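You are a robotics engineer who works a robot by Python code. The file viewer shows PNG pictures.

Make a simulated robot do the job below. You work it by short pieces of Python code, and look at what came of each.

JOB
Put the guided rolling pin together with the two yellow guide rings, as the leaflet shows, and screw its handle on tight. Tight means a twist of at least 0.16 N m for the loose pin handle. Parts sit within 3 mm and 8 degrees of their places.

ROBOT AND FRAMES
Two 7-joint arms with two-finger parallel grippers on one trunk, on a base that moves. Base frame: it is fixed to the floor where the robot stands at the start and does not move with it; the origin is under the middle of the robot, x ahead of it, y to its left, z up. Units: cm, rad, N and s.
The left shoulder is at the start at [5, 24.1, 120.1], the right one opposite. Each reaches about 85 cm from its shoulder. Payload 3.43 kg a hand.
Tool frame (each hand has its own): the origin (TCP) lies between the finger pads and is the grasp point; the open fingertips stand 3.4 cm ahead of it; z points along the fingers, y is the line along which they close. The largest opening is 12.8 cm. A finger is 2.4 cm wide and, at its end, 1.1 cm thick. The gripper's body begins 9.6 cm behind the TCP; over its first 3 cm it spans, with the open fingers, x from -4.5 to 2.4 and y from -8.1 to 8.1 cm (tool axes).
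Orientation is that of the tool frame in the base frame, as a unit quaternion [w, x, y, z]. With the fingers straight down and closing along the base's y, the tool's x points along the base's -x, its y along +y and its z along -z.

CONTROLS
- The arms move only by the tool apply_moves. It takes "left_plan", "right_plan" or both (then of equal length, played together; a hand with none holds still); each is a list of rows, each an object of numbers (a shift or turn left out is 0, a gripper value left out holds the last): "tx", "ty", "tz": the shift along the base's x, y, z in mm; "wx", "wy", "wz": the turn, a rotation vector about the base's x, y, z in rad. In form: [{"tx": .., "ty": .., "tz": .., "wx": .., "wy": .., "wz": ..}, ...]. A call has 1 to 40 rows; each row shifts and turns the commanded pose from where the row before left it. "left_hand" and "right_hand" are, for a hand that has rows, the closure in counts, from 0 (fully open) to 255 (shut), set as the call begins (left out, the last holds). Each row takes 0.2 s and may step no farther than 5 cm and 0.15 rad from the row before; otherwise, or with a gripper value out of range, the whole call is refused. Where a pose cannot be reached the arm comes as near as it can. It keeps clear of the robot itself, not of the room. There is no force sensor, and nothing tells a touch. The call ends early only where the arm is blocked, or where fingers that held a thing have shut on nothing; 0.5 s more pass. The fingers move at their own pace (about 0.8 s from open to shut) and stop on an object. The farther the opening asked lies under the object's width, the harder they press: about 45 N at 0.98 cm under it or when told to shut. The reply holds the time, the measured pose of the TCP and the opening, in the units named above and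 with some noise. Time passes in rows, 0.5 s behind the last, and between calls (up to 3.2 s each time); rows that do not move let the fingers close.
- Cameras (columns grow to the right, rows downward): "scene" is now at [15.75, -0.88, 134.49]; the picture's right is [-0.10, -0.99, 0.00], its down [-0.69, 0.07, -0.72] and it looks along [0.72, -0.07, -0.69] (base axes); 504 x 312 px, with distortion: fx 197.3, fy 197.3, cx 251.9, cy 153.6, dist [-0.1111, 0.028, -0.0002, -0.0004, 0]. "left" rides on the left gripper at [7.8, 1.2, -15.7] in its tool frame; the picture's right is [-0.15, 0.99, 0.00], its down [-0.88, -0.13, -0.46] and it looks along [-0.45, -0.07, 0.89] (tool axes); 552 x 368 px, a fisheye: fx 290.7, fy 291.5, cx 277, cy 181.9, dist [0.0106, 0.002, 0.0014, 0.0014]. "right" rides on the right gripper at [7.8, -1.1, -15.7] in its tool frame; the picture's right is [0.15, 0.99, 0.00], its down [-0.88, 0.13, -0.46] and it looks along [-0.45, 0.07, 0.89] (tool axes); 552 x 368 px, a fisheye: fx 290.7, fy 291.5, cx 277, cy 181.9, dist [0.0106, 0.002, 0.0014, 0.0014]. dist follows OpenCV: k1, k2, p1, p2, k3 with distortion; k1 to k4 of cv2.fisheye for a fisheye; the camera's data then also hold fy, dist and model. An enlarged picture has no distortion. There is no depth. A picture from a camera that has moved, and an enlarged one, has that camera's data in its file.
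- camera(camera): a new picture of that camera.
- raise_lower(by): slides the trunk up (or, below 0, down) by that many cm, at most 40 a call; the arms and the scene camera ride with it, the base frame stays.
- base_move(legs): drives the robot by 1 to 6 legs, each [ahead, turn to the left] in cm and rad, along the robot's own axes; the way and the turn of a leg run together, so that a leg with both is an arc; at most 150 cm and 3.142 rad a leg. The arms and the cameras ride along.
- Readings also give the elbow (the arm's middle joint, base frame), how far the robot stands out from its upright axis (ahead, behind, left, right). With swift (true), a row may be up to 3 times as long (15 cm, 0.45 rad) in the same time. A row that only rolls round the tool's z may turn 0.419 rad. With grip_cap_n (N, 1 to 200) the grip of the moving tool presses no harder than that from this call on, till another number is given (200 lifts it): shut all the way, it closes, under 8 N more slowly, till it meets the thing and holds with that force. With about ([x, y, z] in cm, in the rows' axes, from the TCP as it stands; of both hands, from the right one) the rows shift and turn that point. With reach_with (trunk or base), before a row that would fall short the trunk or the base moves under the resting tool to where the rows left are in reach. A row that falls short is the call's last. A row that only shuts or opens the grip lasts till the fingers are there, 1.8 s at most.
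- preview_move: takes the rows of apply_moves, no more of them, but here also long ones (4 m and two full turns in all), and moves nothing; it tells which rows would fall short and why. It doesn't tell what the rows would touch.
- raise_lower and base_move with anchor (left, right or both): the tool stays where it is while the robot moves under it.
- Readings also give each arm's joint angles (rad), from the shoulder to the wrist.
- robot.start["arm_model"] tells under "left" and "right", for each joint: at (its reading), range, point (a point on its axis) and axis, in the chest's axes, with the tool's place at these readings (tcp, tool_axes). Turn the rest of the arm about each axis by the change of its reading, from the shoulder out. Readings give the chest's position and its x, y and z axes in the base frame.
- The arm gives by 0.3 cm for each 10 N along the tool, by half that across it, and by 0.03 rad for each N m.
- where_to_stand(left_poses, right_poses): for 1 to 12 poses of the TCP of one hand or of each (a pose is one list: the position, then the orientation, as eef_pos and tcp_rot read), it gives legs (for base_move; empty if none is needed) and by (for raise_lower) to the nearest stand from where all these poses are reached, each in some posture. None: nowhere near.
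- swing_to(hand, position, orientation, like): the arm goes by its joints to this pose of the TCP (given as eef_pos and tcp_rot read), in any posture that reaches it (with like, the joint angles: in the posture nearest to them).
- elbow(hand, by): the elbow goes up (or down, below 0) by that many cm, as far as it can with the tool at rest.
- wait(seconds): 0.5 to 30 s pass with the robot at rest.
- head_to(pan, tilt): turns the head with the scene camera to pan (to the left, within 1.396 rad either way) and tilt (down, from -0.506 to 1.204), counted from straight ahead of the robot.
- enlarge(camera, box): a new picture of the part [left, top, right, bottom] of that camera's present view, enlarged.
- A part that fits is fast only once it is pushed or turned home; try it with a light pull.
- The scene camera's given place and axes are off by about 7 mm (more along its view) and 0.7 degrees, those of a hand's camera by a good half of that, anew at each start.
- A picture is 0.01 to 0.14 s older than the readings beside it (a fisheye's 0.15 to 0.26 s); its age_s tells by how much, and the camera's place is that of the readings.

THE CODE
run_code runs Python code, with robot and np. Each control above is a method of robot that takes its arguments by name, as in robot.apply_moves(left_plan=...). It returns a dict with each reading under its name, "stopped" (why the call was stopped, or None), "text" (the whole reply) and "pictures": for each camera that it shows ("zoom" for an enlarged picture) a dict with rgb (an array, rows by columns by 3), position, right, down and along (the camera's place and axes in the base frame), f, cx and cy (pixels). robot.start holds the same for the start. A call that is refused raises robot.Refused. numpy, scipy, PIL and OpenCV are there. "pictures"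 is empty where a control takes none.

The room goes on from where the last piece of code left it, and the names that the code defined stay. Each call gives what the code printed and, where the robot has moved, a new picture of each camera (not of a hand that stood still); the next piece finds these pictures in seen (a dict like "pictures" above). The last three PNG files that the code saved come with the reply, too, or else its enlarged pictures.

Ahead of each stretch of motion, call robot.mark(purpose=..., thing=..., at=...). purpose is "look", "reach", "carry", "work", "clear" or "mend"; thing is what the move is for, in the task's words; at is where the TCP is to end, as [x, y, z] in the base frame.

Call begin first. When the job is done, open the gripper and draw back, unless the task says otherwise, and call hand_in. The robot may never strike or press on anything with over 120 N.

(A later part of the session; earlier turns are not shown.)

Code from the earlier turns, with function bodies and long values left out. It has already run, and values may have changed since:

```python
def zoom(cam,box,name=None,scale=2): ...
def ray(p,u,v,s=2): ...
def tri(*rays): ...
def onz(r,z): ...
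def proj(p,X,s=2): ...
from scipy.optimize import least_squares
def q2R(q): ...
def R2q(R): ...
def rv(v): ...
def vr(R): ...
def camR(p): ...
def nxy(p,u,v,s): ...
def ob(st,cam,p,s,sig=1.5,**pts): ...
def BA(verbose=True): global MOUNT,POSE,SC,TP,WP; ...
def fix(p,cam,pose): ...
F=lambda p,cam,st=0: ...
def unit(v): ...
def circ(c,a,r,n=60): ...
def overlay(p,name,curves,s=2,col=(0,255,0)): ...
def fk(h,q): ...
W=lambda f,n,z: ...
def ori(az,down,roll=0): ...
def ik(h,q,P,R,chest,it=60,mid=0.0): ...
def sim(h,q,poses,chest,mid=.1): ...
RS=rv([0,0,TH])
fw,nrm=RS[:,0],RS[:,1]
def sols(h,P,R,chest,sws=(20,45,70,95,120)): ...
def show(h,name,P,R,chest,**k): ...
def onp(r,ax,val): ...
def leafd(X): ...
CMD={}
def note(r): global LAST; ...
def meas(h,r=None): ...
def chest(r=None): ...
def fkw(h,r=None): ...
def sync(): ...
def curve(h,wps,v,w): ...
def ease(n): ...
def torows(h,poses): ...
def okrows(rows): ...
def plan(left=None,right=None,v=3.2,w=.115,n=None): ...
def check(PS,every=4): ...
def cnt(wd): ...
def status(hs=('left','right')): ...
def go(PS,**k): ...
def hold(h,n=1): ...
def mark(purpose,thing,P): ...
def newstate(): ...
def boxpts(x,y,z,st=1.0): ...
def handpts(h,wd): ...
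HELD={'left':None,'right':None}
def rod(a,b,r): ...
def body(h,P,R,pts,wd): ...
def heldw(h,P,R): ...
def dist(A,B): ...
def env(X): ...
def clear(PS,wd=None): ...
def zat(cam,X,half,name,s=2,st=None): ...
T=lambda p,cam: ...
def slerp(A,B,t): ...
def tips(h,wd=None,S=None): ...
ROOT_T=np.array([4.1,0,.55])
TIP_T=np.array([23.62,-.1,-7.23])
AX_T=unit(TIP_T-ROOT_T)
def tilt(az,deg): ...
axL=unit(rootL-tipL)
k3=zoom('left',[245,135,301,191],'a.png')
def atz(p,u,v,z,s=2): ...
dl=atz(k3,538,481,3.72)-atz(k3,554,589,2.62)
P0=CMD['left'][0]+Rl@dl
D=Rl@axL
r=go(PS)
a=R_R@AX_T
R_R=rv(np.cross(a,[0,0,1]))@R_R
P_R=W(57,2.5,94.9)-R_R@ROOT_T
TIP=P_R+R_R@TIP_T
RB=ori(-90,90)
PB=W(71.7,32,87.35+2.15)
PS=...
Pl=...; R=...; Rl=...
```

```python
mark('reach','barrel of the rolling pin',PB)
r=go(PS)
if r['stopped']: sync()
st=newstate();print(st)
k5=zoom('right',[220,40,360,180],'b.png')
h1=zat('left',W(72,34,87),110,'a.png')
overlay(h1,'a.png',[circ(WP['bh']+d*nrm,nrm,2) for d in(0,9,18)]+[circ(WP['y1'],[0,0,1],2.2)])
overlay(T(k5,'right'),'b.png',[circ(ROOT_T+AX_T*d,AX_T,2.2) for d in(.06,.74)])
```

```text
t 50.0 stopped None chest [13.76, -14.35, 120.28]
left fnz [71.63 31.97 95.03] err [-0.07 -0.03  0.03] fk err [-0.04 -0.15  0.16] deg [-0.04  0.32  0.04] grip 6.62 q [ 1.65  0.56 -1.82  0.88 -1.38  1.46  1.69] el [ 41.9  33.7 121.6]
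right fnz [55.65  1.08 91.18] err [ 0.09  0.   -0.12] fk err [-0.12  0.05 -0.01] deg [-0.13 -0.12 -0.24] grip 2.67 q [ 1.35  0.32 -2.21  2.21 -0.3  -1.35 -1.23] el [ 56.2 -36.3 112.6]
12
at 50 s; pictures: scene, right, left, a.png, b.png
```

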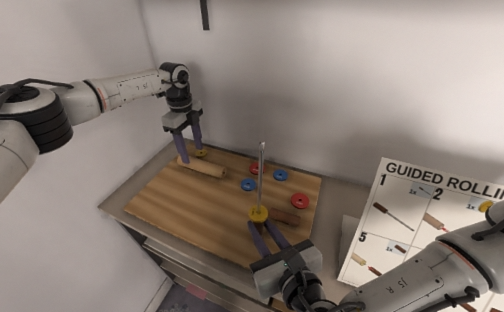

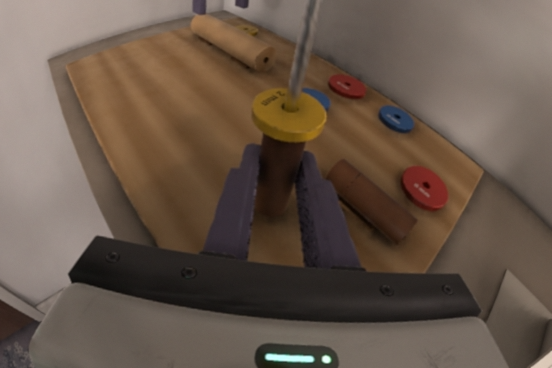

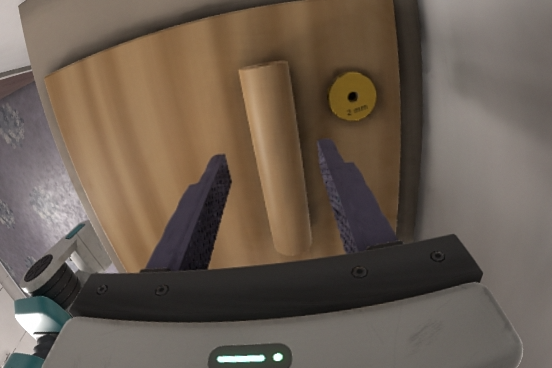

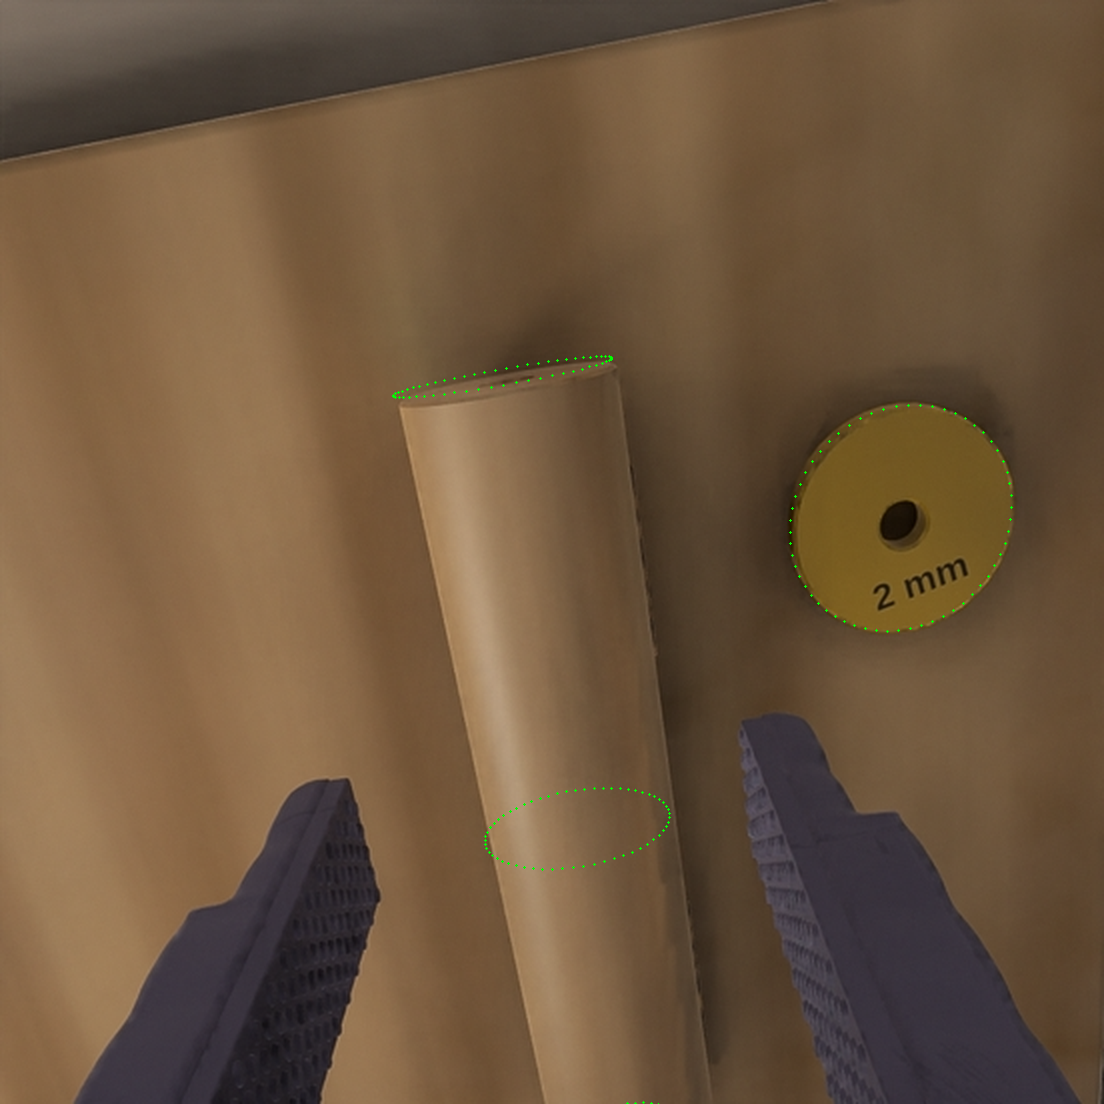

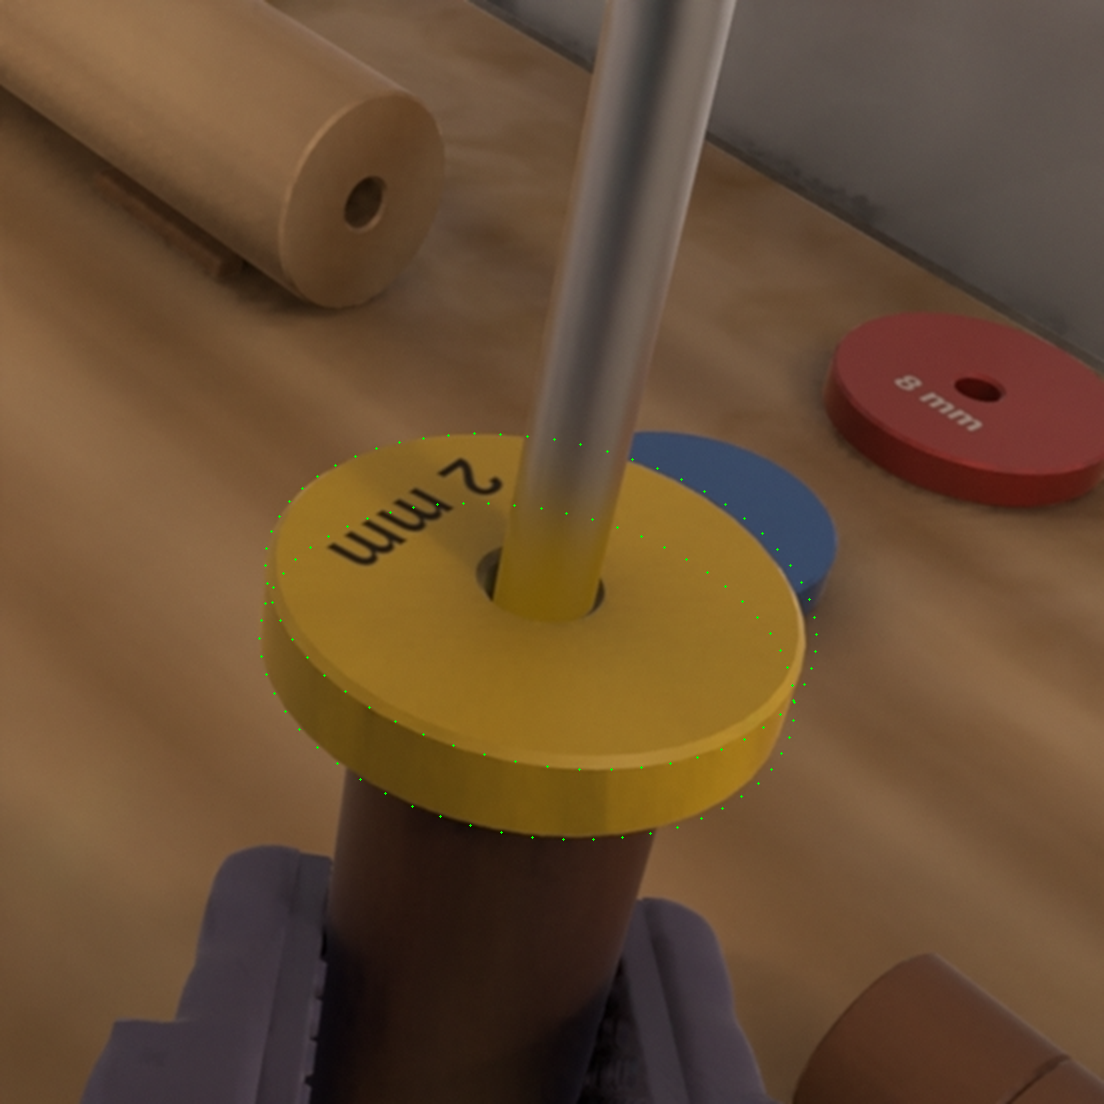

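```python
PB=W(71.8,32,89.45)
go(plan(left=[(PB,RB)],v=1.8))
go(hold('left'),left_hand=255,grip_cap_n=30)
BOXB=[190,20,360,190]
b0=zoom('left',BOXB,'a.png')
BEND=np.array([6.6,0,2.15])
HELD['left']=rod(BEND-[1.5,0,0],BEND-[16.5,0,0],2.0)
R_L=ori(-72,0);PH=TIP+[0,0,1.3]-R_L@BEND
PS=plan(left=[(PB+W(-.5,-.5,5),slerp(RB,R_L,.03)),(W(64,22,111),slerp(RB,R_L,.55)),(PH+W(0,6,-.3),slerp(RB,R_L,.95)),(PH,R_L)],v=3)
check(PS,3);clear(PS)
for P,R in PS['left'][-7:]: print(RS.T@(P+R@BEND-TIP))
```

```text
t 51.3 stopped None chest [13.78, -14.33, 120.19]
left fnz [71.86 32.04 89.41] err [ 0.06  0.04 -0.04] fk err [-0.06  0.   -0.07] deg [-0.04  0.32  0.04] grip 6.62 q [ 1.55  0.53 -1.83  0.83 -1.4   1.36  1.67] el [ 42.4  33.1 119.2]
t 52.9 stopped None chest [13.79, -14.34, 120.19]
left fnz [71.82 32.04 89.48] err [0.02 0.04 0.03] fk err [-0.07 -0.04 -0.01] deg [-0.02  0.16 -0.05] grip 3.92 q [ 1.55  0.54 -1.83  0.84 -1.4   1.36  1.68] el [ 42.4  33.2 119. ]
every row is in reach
l 2 [ 1.64  0.6  -1.8   0.92 -1.36  1.44  1.7 ] e0.000 tcp [71.3 31.5 94.7] el [ 41.  35. 121.] wr [ 71.  33. 118.] cam [ 73.  41. 110.]
l 5 [ 1.7   0.77 -1.66  1.08 -1.15  1.51  1.74] e0.000 tcp [ 68.7  28.3 102.4] el [ 37.  38. 123.] wr [ 67.  36. 125.] cam [ 69.  42. 115.]
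l 8 [ 1.65  0.99 -1.5   1.31 -0.84  1.42  1.84] e0.000 tcp [ 64.9  23.3 109.3] el [ 32.  42. 122.] wr [ 61.  39. 126.] cam [ 63.  40. 115.]
l 11 [ 1.59  1.18 -1.38  1.6  -0.56  1.22  1.94] e0.000 tcp [ 60.6  18.3 116.8] el [ 26.  44. 121.] wr [ 55.  39. 127.] cam [ 58.  36. 116.]
l 14 [ 1.5   1.31 -1.3   1.92 -0.27  0.9   1.91] e0.000 tcp [ 56.5  12.2 123.1] el [ 22.  45. 120.] wr [ 50.  35. 126.] cam [ 53.  29. 117.]
l 17 [ 1.44  1.23 -1.3   2.08 -0.2   0.61  1.85] e0.000 tcp [ 56.3   5.2 123.8] el [ 25.  45. 119.] wr [ 49.  28. 124.] cam [ 53.  21. 116.]
l 18 [ 1.44  1.22 -1.3   2.09 -0.2   0.58  1.85] e0.000 tcp [ 56.3   4.5 123.8] el [ 25.  44. 119.] wr [ 49.  27. 124.] cam [ 53.  20. 116.]
{'l_wall': (2.0, 14), 'l_back': (7.4, 0), 'l_shelf': (5.6, 7), 'l_table': (1.7, 0), 'lheld_shelf': (6.3, 18), 'lheld_table': (0.9, 0), 'r_leaf': (6.2, 18), 'r_table': (3.8, 0), 'rheld_table': (1.3, 18), 'rheld_larm': (6.4, 16), 'held_held': (0.4, 18)}
[ 2.12 14.06 -3.46]
[ 0.84 11.3  -1.23]
[0.04 8.48 0.34]
[-0.08  5.59  0.96]
[-0.03  2.65  1.2 ]
[-0.01  0.72  1.28]
[-0.  -0.   1.3]
at 53 s; pictures: scene, left, a.png
```

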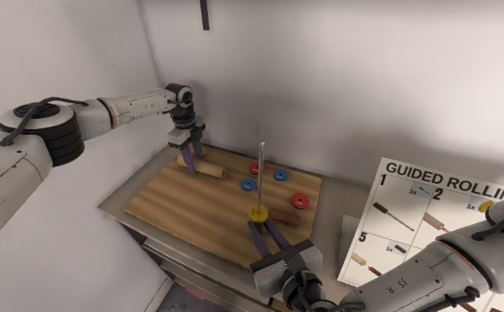

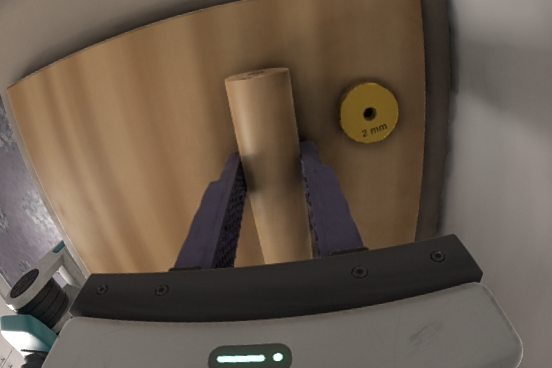

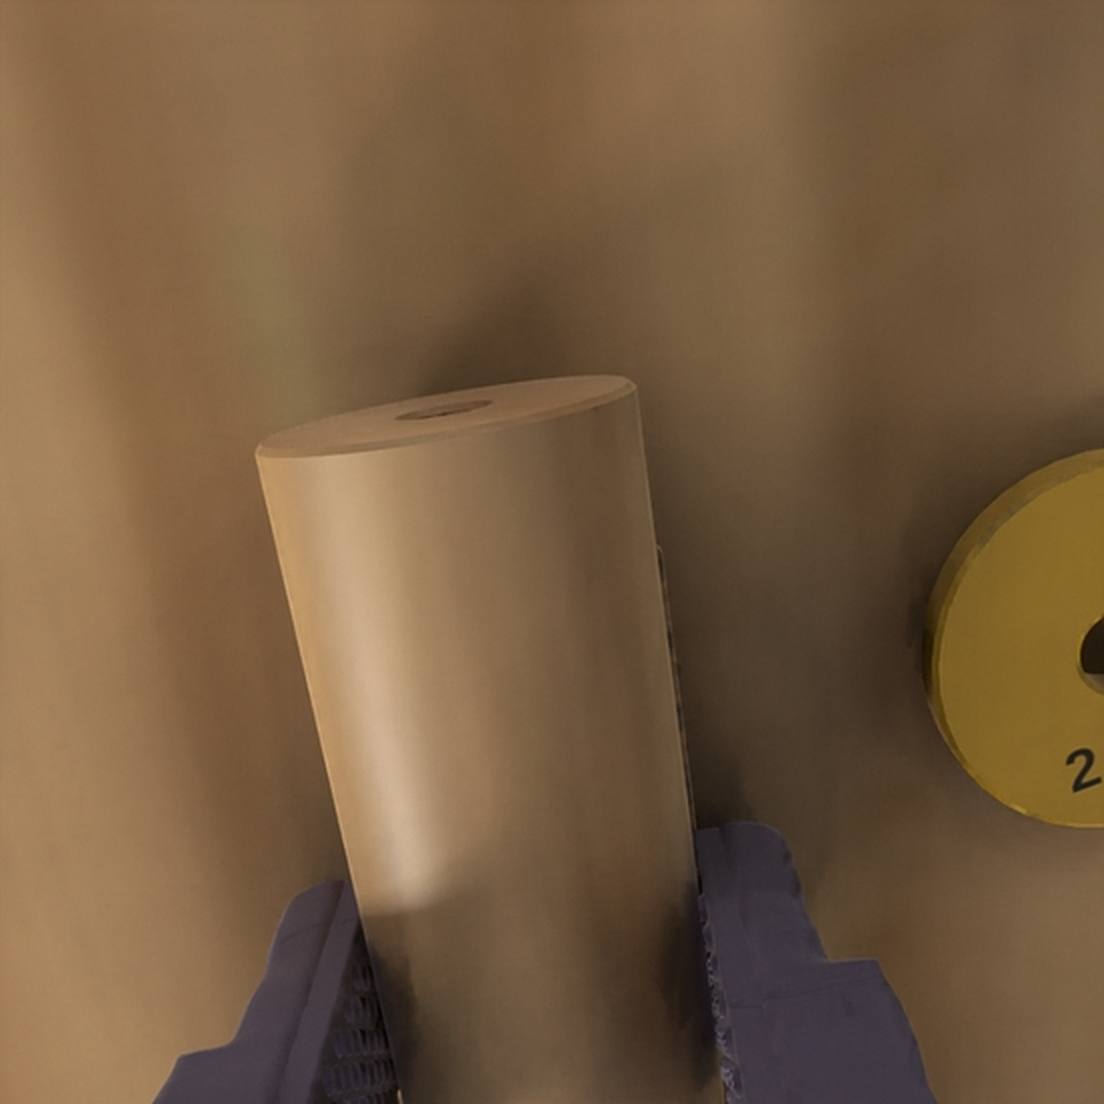

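```python
mark('carry','barrel to the tip of the axle',PH)
r=go(PS)
if r['stopped']: sync()
st=newstate();print(st)
b1=zoom('left',[180,0,370,190],'a.png');s1=zat('scene',TIP+[0,0,2],70,'b.png',3)
Pl,Rl=POSE[st]['left'];Pr,Rr=POSE[st]['right']
def cyl(P,R,c,a,r,ds,n=40): return [circ(P+R@(c+np.array(a)*d),R@np.array(a,float),r,n) for d in ds]
cs=cyl(Pl,Rl,BEND,[-1,0,0],2,(0,3,6,9))+cyl(Pr,Rr,TIP_T,-AX_T,.4,(0,3,6),16)
overlay(F(b1,'left',st),'a.png',cs);overlay(s1,'b.png',cs,3)
```

```text
t 57.1 stopped None chest [13.8, -14.34, 120.19]
left fnz [ 56.3    4.63 123.8 ] err [-0.04  0.09 -0.01] fk err [-0.06 -0.06  0.01] deg [ 0.11  0.03 -0.04] grip 3.92 q [ 1.48  1.22 -1.33  2.09 -0.18  0.58  1.84] el [ 25.1  44.5 119.4]
13
at 57 s; pictures: scene, left, a.png, b.png
```

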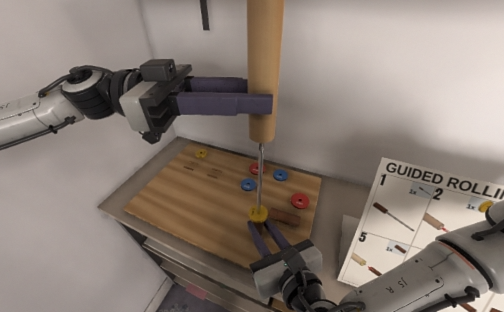

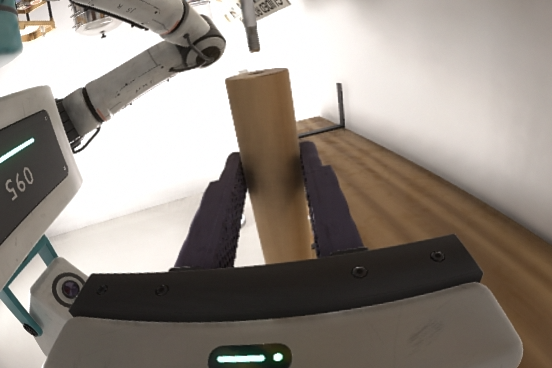

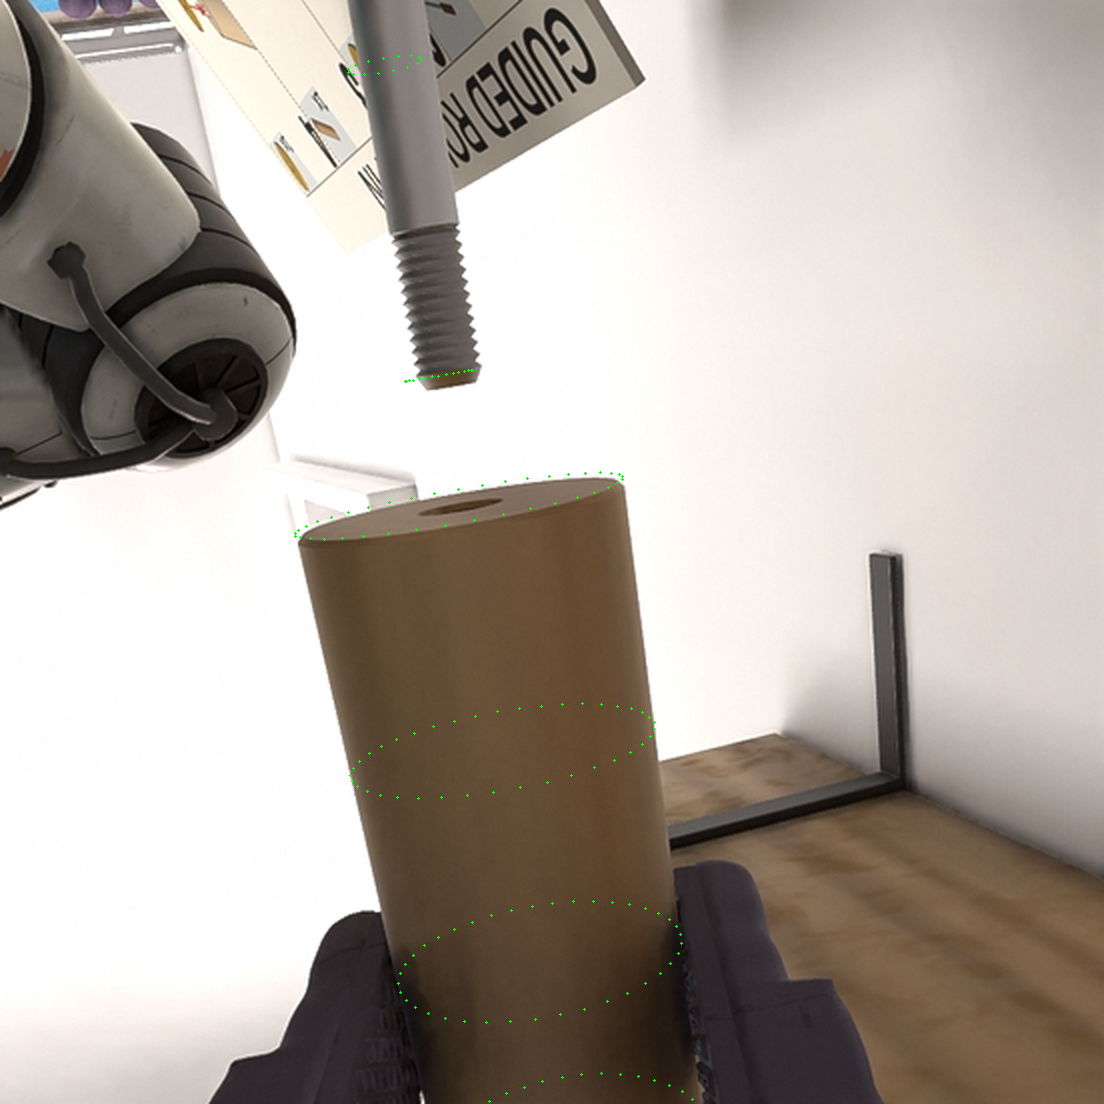

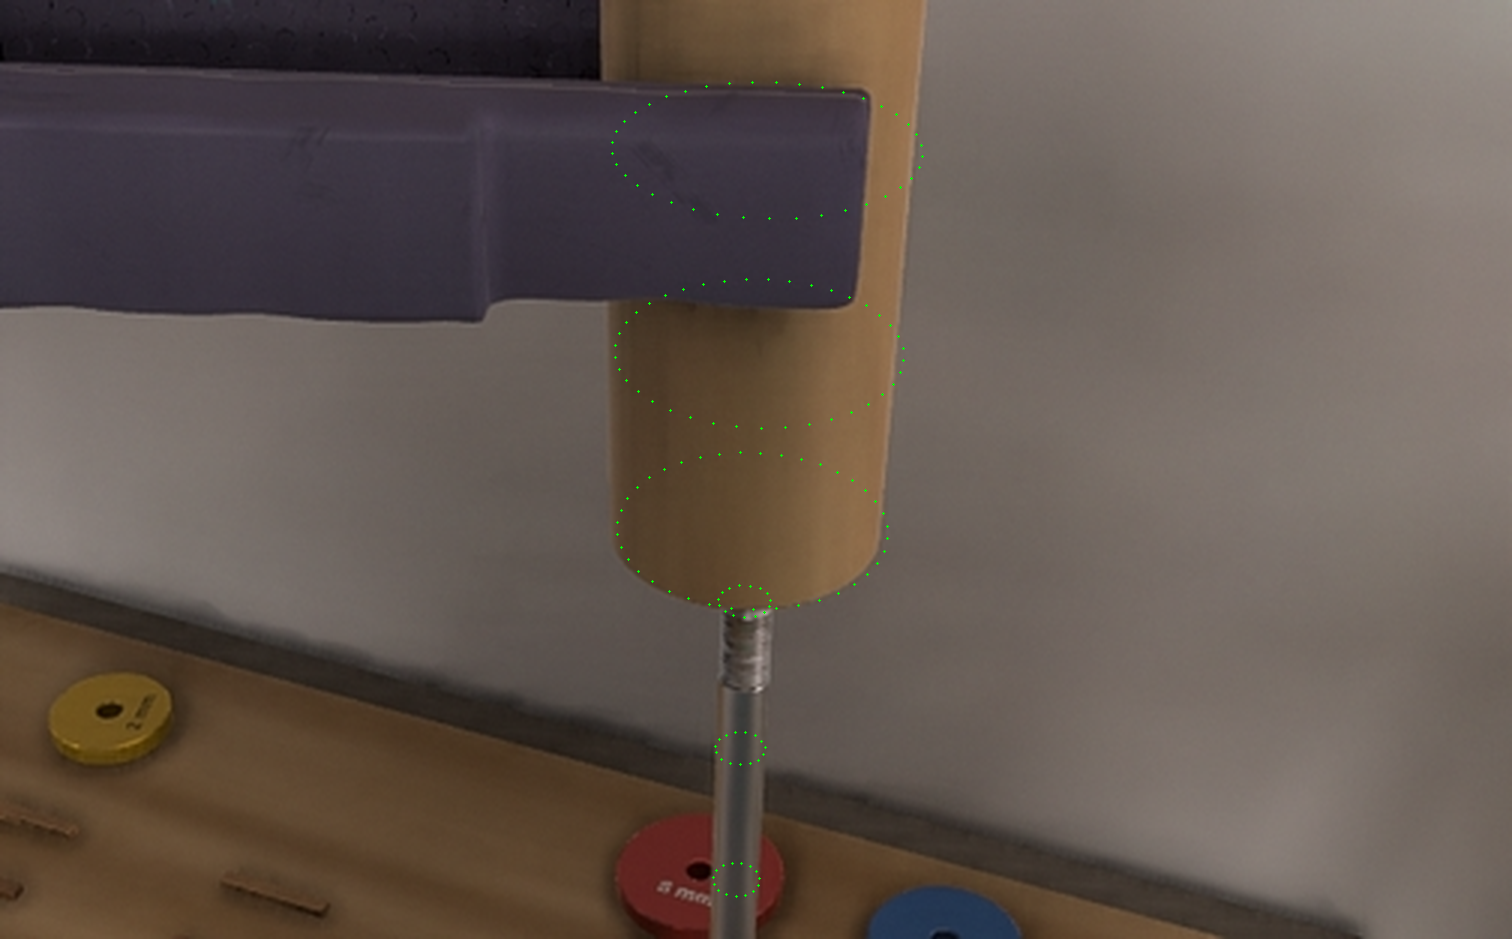

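```python
from scipy.ndimage import map_coordinates,gaussian_filter
def edges(p,c,a,r,ts,win=.22,thr=4):
    im=gaussian_filter(p['rgb'].astype(float),(.8,.8,0));out=[];Hh,Ww=im.shape[:2]
    for t in ts:
        X=c+a*t;v=X-p['position'];v=v-a*(v@a);D=np.linalg.norm(v);v/=D;s=np.cross(a,v)
        for sg in(1,-1):
            E=X+r*(sg*s*np.sqrt(1-(r/D)**2)-v*r/D);u0=proj(p,E-s*win,1);u1=proj(p,E+s*win,1);al=unit(proj(p,E+a*.1,1)-proj(p,E,1))
            if min(*u0,*u1)<4 or max(u0[0],u1[0])>Ww-5 or max(u0[1],u1[1])>Hh-5: continue
            n=int(np.linalg.norm(u1-u0)*5)+3;U=np.linspace(u0,u1,n)
            prof=np.mean([[map_coordinates(im[...,k],(U+j*al)[:,::-1].T,order=3,prefilter=False) for k in range(3)] for j in(-2,-1,0,1,2)],0)
            g=np.linalg.norm(np.gradient(prof,axis=1),axis=0)*5;i=g.argmax()
            if 1<i<n-2 and g[i]>thr: out.append(ray(p,*U[i],1))
    return out
def fitcyl(pics,c,a,r,win=.22):
    a=unit(a);E=[];N=[]
    for p,ts in pics: e=edges(p,c,a,r,ts,win);E+=e;N.append(len(e))
    O=np.array([e[0] for e in E]);Dd=np.array([e[1] for e in E]);e1=unit(np.cross(a,[.3,.8,.5]));e2=np.cross(a,e1)
    def f(x):
        cc=c+x[0]*e1+x[1]*e2;aa=unit(a+x[2]*e1+x[3]*e2);nn=np.cross(Dd,aa);nn/=np.linalg.norm(nn,axis=1)[:,None]
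        return np.r_[np.abs(((O-cc)*nn).sum(1))-r-x[4],x[:2]*.02,x[2:4]*.2]
    s=least_squares(f,np.zeros(5),loss='cauchy',f_scale=.03);x=s.x
    print('n',N,'dr %.3f'%x[4],'mad %.3f'%np.median(np.abs(s.fun)))
    return c+x[0]*e1+x[1]*e2,unit(a+x[2]*e1+x[3]*e2)
s2=zat('scene',TIP-[0,0,8],62,'a.png');s3=F(zoom('scene',[200,0,330,85],'b.png'),'scene',st)
bl=F(b1,'left',st);bl2=F(zoom('left',[200,140,340,280],'c.png'),'left',st)
cA,aA=fitcyl([(s2,np.arange(2,17,.4)),(s1,np.arange(2,8,.4)),(bl,np.arange(1.7,4,.1))],Pr+Rr@TIP_T,-Rr@AX_T,.4)
cB,aB=fitcyl([(s1,-np.arange(.4,9,.3)),(s3,-np.arange(7,17,.3)),(bl,-np.arange(.4,5,.2)),(bl2,-np.arange(9,14,.2))],Pl+Rl@BEND,Rl[:,0],2.0)
print(Rl.T@(cA-Pl),np.degrees(Rl.T@aA)[1:]);print(Rl.T@(cB-Pl),np.degrees(Rl.T@aB)[1:]);print('kin axis',np.degrees(Rl.T@(-Rr@AX_T))[1:])
print('tip',atz(b1,451,386,(Rl.T@(cA-Pl))[2]),'hole',atz(b1,461,507,(Rl.T@(cB-Pl))[2]))
```

```text
n [62, 20, 36] dr -0.000 mad 0.008
n [40, 58, 46, 45] dr -0.017 mad 0.006
[8.01 0.16 2.12] [ 0.22 -0.26]
[6.6  0.01 2.08] [0.05 0.26]
kin axis [0.08 0.33]
tip [7.88 0.16 2.12] hole [6.57 0.03 2.08]
at 57 s; pictures: a.png, b.png, c.png
```

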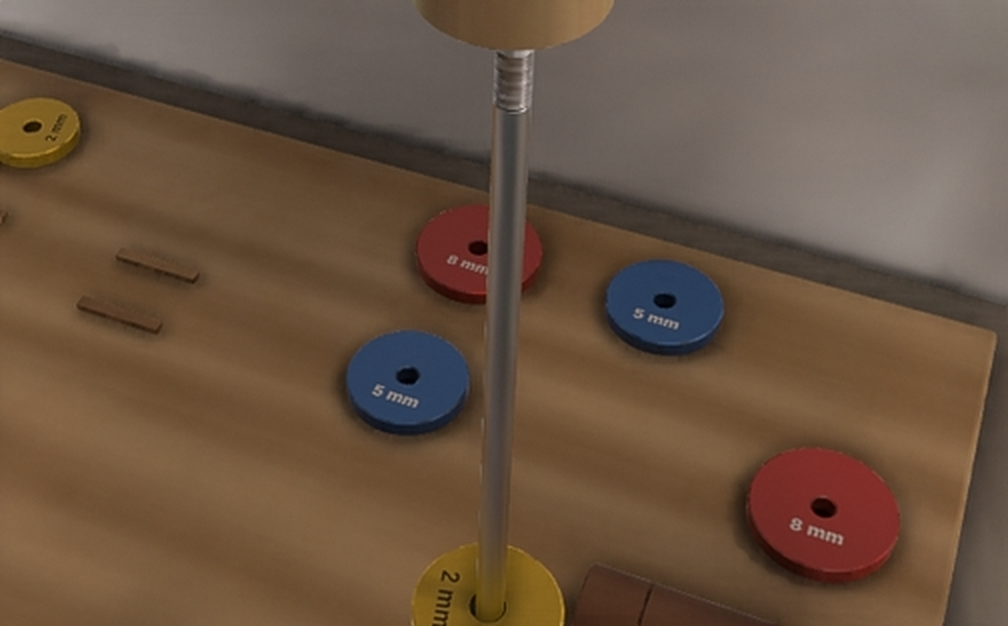

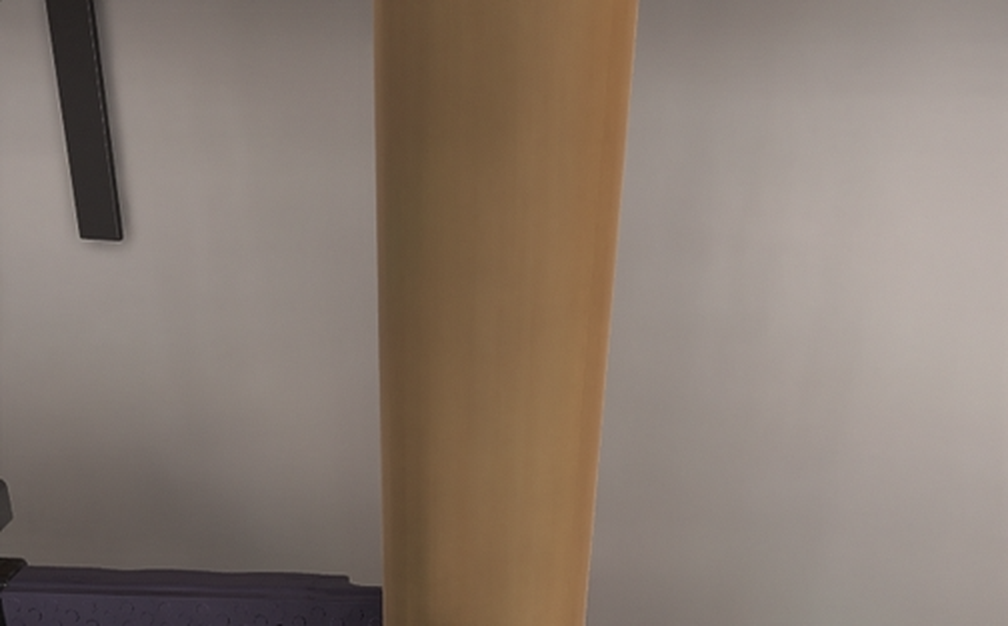

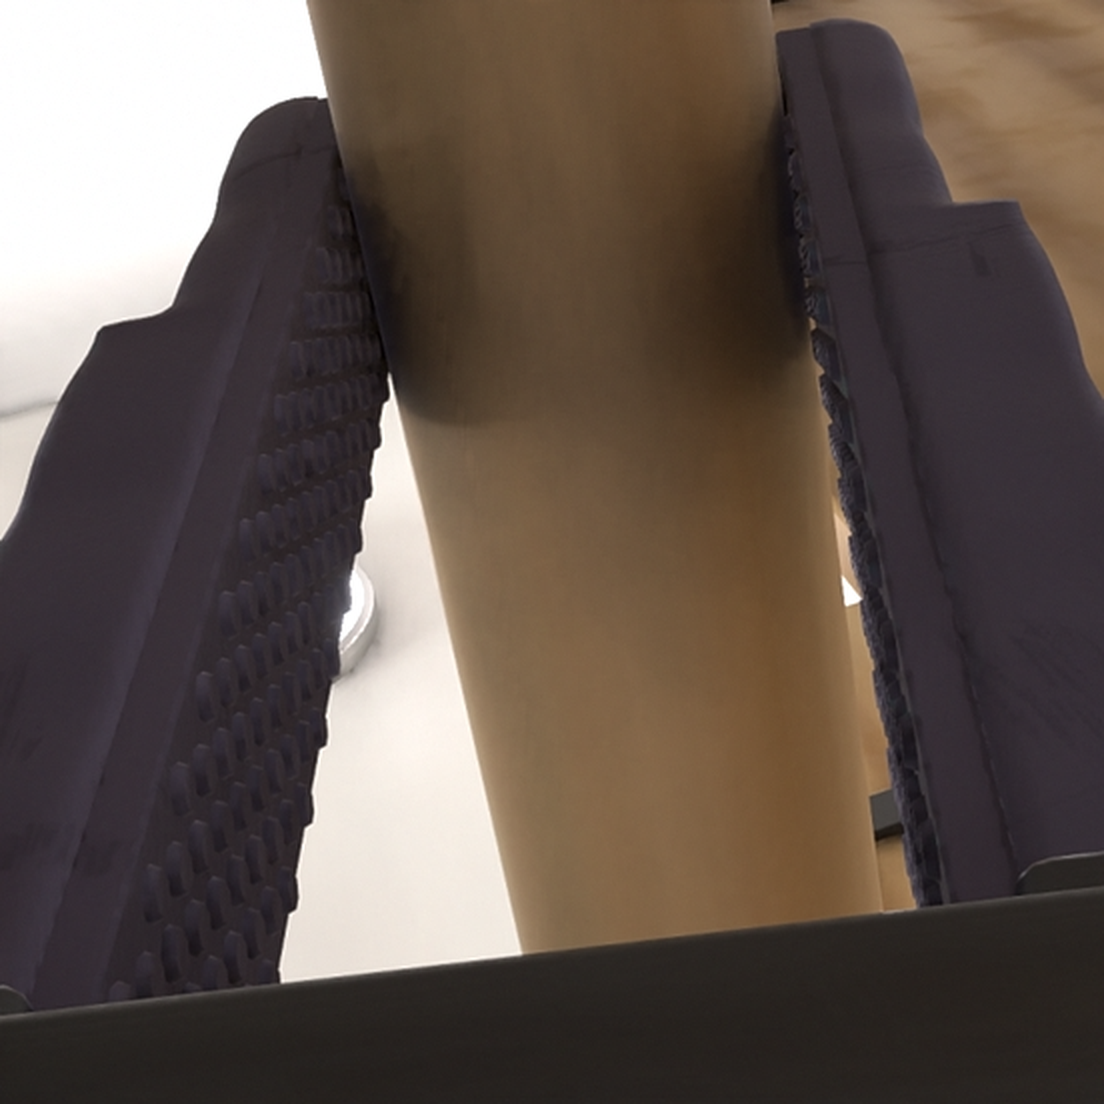

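```python
Pc,Rc_=CMD['left'];BH=np.array([6.57,.02,2.08])
dR=rv(np.cross(aB,aA));R=dR@Rc_;P0=Pc+Rc_@BH+Rl@[0,.135,.045]-R@BH;D=aA
PSall={'left':[(P0+t*D,R) for t in np.linspace(0,21.6,15)]};check(PSall,3);clear(PSall)
mark('work','barrel down the axle',P0+21.6*D)
r=go({'left':[(P0+t*D,R) for t in(.3,.7,1.05,1.35,1.65,2.1,2.6)]})
b2=zoom('left',[180,0,370,190],'a.png');s2=zat('scene',TIP,40,'b.png');k5=zoom('right',[220,40,360,180],'c.png');status(('right',))
```

```text
every row is in reach
l 2 [ 1.39  1.22 -1.34  2.09 -0.17  0.57  1.74] e0.000 tcp [ 56.5   4.5 120.7] el [ 25.  44. 118.] wr [ 49.  27. 121.] cam [ 53.  20. 113.]
l 5 [ 1.26  1.22 -1.34  2.09 -0.14  0.57  1.57] e0.000 tcp [ 56.5   4.5 116.1] el [ 25.  44. 117.] wr [ 49.  27. 116.] cam [ 53.  20. 108.]
l 8 [ 1.13  1.2  -1.34  2.05 -0.11  0.59  1.41] e0.000 tcp [ 56.5   4.6 111.5] el [ 25.  44. 115.] wr [ 49.  27. 112.] cam [ 53.  20. 103.]
l 11 [ 1.01  1.16 -1.35  2.   -0.08  0.62  1.27] e0.000 tcp [ 56.5   4.6 106.9] el [ 25.  44. 113.] wr [ 49.  27. 107.] cam [53. 20. 99.]
l 14 [ 0.9   1.11 -1.35  1.92 -0.07  0.65  1.14] e0.000 tcp [ 56.5   4.6 102.2] el [ 25.  43. 111.] wr [ 49.  27. 102.] cam [53. 20. 94.]
{'l_wall': (2.6, 3), 'l_table': (5.0, 14), 'lheld_shelf': (6.1, 0), 'r_leaf': (6.2, 14), 'r_table': (3.8, 0), 'rheld_table': (1.3, 14), 'arms': (7.5, 14), 'lheld_rarm': (3.2, 14), 'rheld_larm': (1.4, 14), 'held_held': (-2.2, 10)}
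t 58.9 stopped None chest [13.78, -14.33, 120.19]
left fnz [ 56.43   4.53 121.23] err [-0.06  0.03 -0.  ] fk err [-0.09 -0.01 -0.06] deg [ 0.03 -0.12  0.01] grip 3.92 q [ 1.4   1.22 -1.34  2.1  -0.18  0.57  1.76] el [ 25.   44.7 118.7]
t 58.9 stopped None chest [13.78, -14.33, 120.19]
right fnz [55.66  1.08 91.2 ] err [ 0.1  0.  -0.1] fk err [-0.06  0.   -0.14] deg [-0.16 -0.14 -0.39] grip 2.67 q [ 1.35  0.32 -2.21  2.21 -0.3  -1.35 -1.23] el [ 56.2 -36.3 112.6]
at 59 s; pictures: scene, left, a.png, b.png, c.png
```

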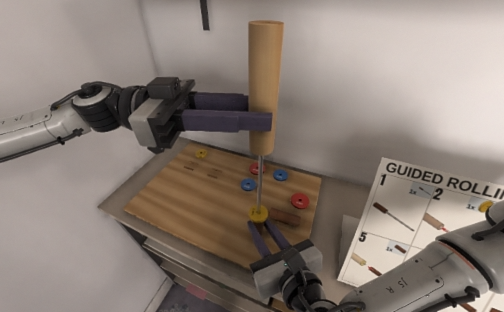

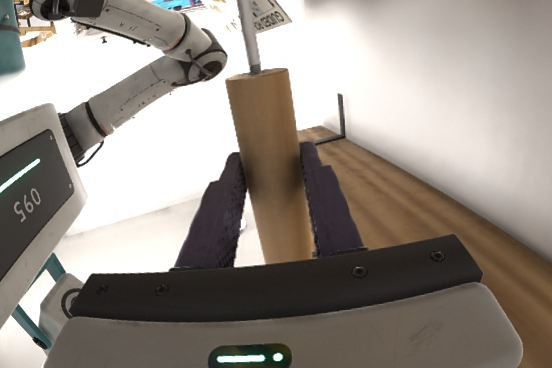

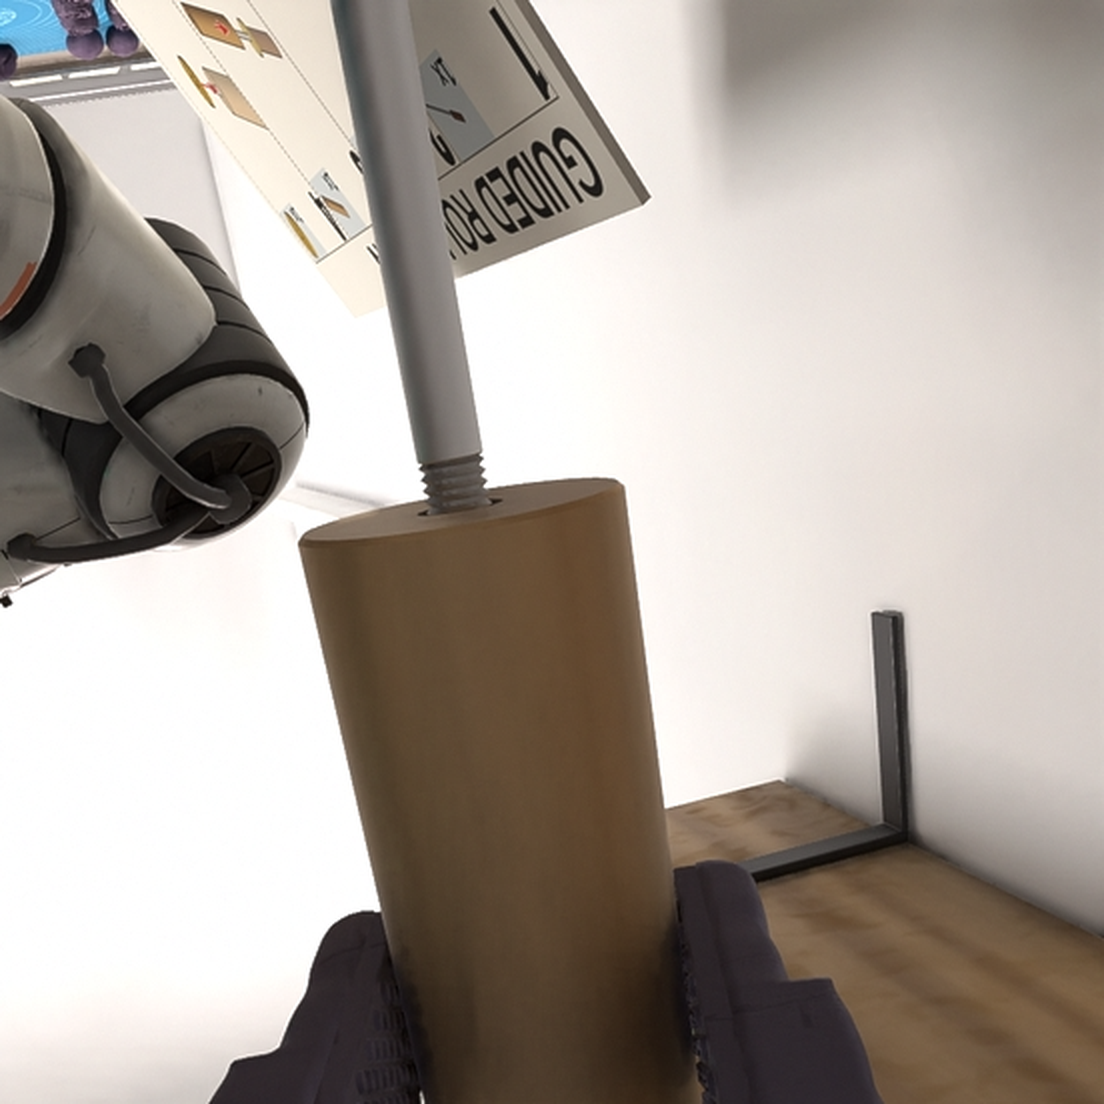

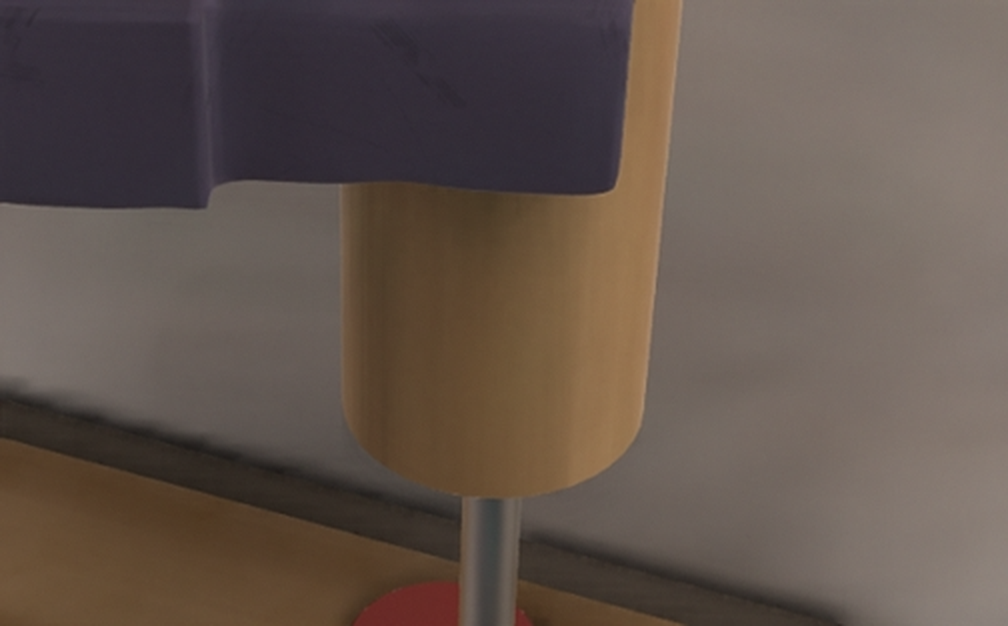

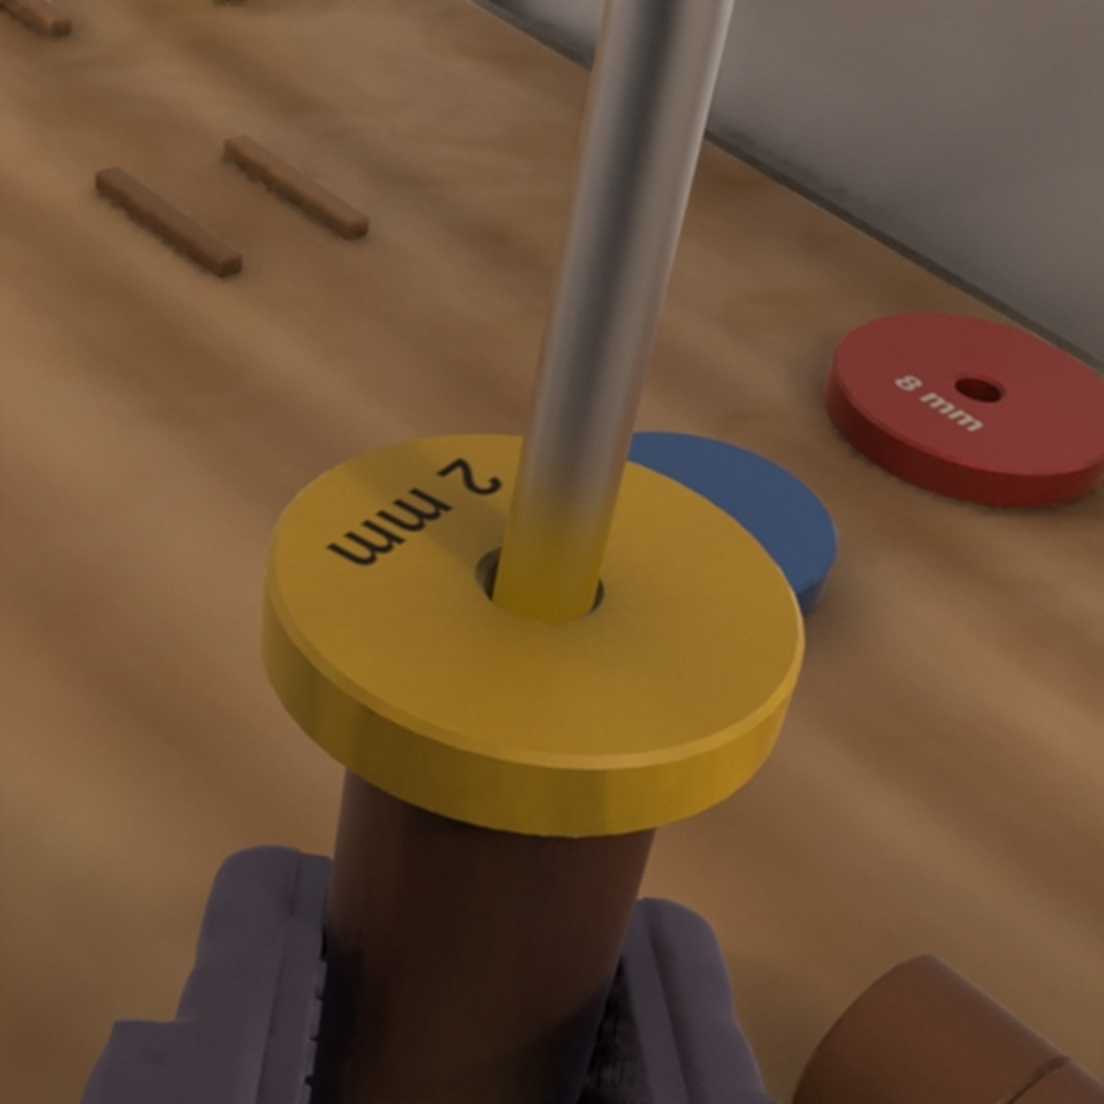

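```python
r=go({'left':[(P0+t*D,R) for t in(2.9,3.3,3.9,4.8,6,7.3,8.5)]},grip_cap_n=14)
status(('right',))
ez=meas('left')[0][2]-CMD['left'][0][2]
if not r['stopped'] and ez<.25:
    r=go(plan(left=[(P0+21.55*D,R)],v=1.3));status(('right',))
b2=zoom('left',[180,0,370,190],'a.png');s2=zat('scene',TIP,30,'b.png');k5=zoom('right',[220,40,360,180],'c.png')
```

```text
t 60.6 stopped None chest [13.79, -14.33, 120.19]
left fnz [ 56.46   4.5  115.35] err [-0.02 -0.05  0.02] fk err [-0.05 -0.11 -0.04] deg [-0.   -0.01 -0.1 ] grip 3.94 q [ 1.22  1.21 -1.33  2.08 -0.14  0.57  1.55] el [ 24.9  44.6 116.6]
t 60.6 stopped None chest [13.79, -14.33, 120.19]
right fnz [55.66  1.09 91.2 ] err [ 0.1   0.01 -0.1 ] fk err [-0.05  0.   -0.14] deg [-0.16 -0.14 -0.39] grip 2.67 q [ 1.35  0.32 -2.21  2.21 -0.3  -1.35 -1.23] el [ 56.2 -36.3 112.6]
t 63.3 stopped None chest [13.79, -14.33, 120.19]
left fnz [ 56.4    4.7  102.28] err [-0.1   0.05 -0.  ] fk err [-0.16 -0.09  0.05] deg [ 0.14 -0.09  0.12] grip 3.94 q [ 0.88  1.11 -1.33  1.92 -0.09  0.65  1.16] el [ 24.8  43.  110.6]
t 63.3 stopped None chest [13.79, -14.33, 120.19]
right fnz [55.66  1.09 91.2 ] err [ 0.1   0.01 -0.1 ] fk err [-0.1   0.07 -0.1 ] deg [-0.24 -0.18 -0.46] grip 2.67 q [ 1.35  0.32 -2.21  2.21 -0.3  -1.35 -1.23] el [ 56.2 -36.3 112.6]
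at 63 s; pictures: scene, left, a.png, b.png, c.png
```

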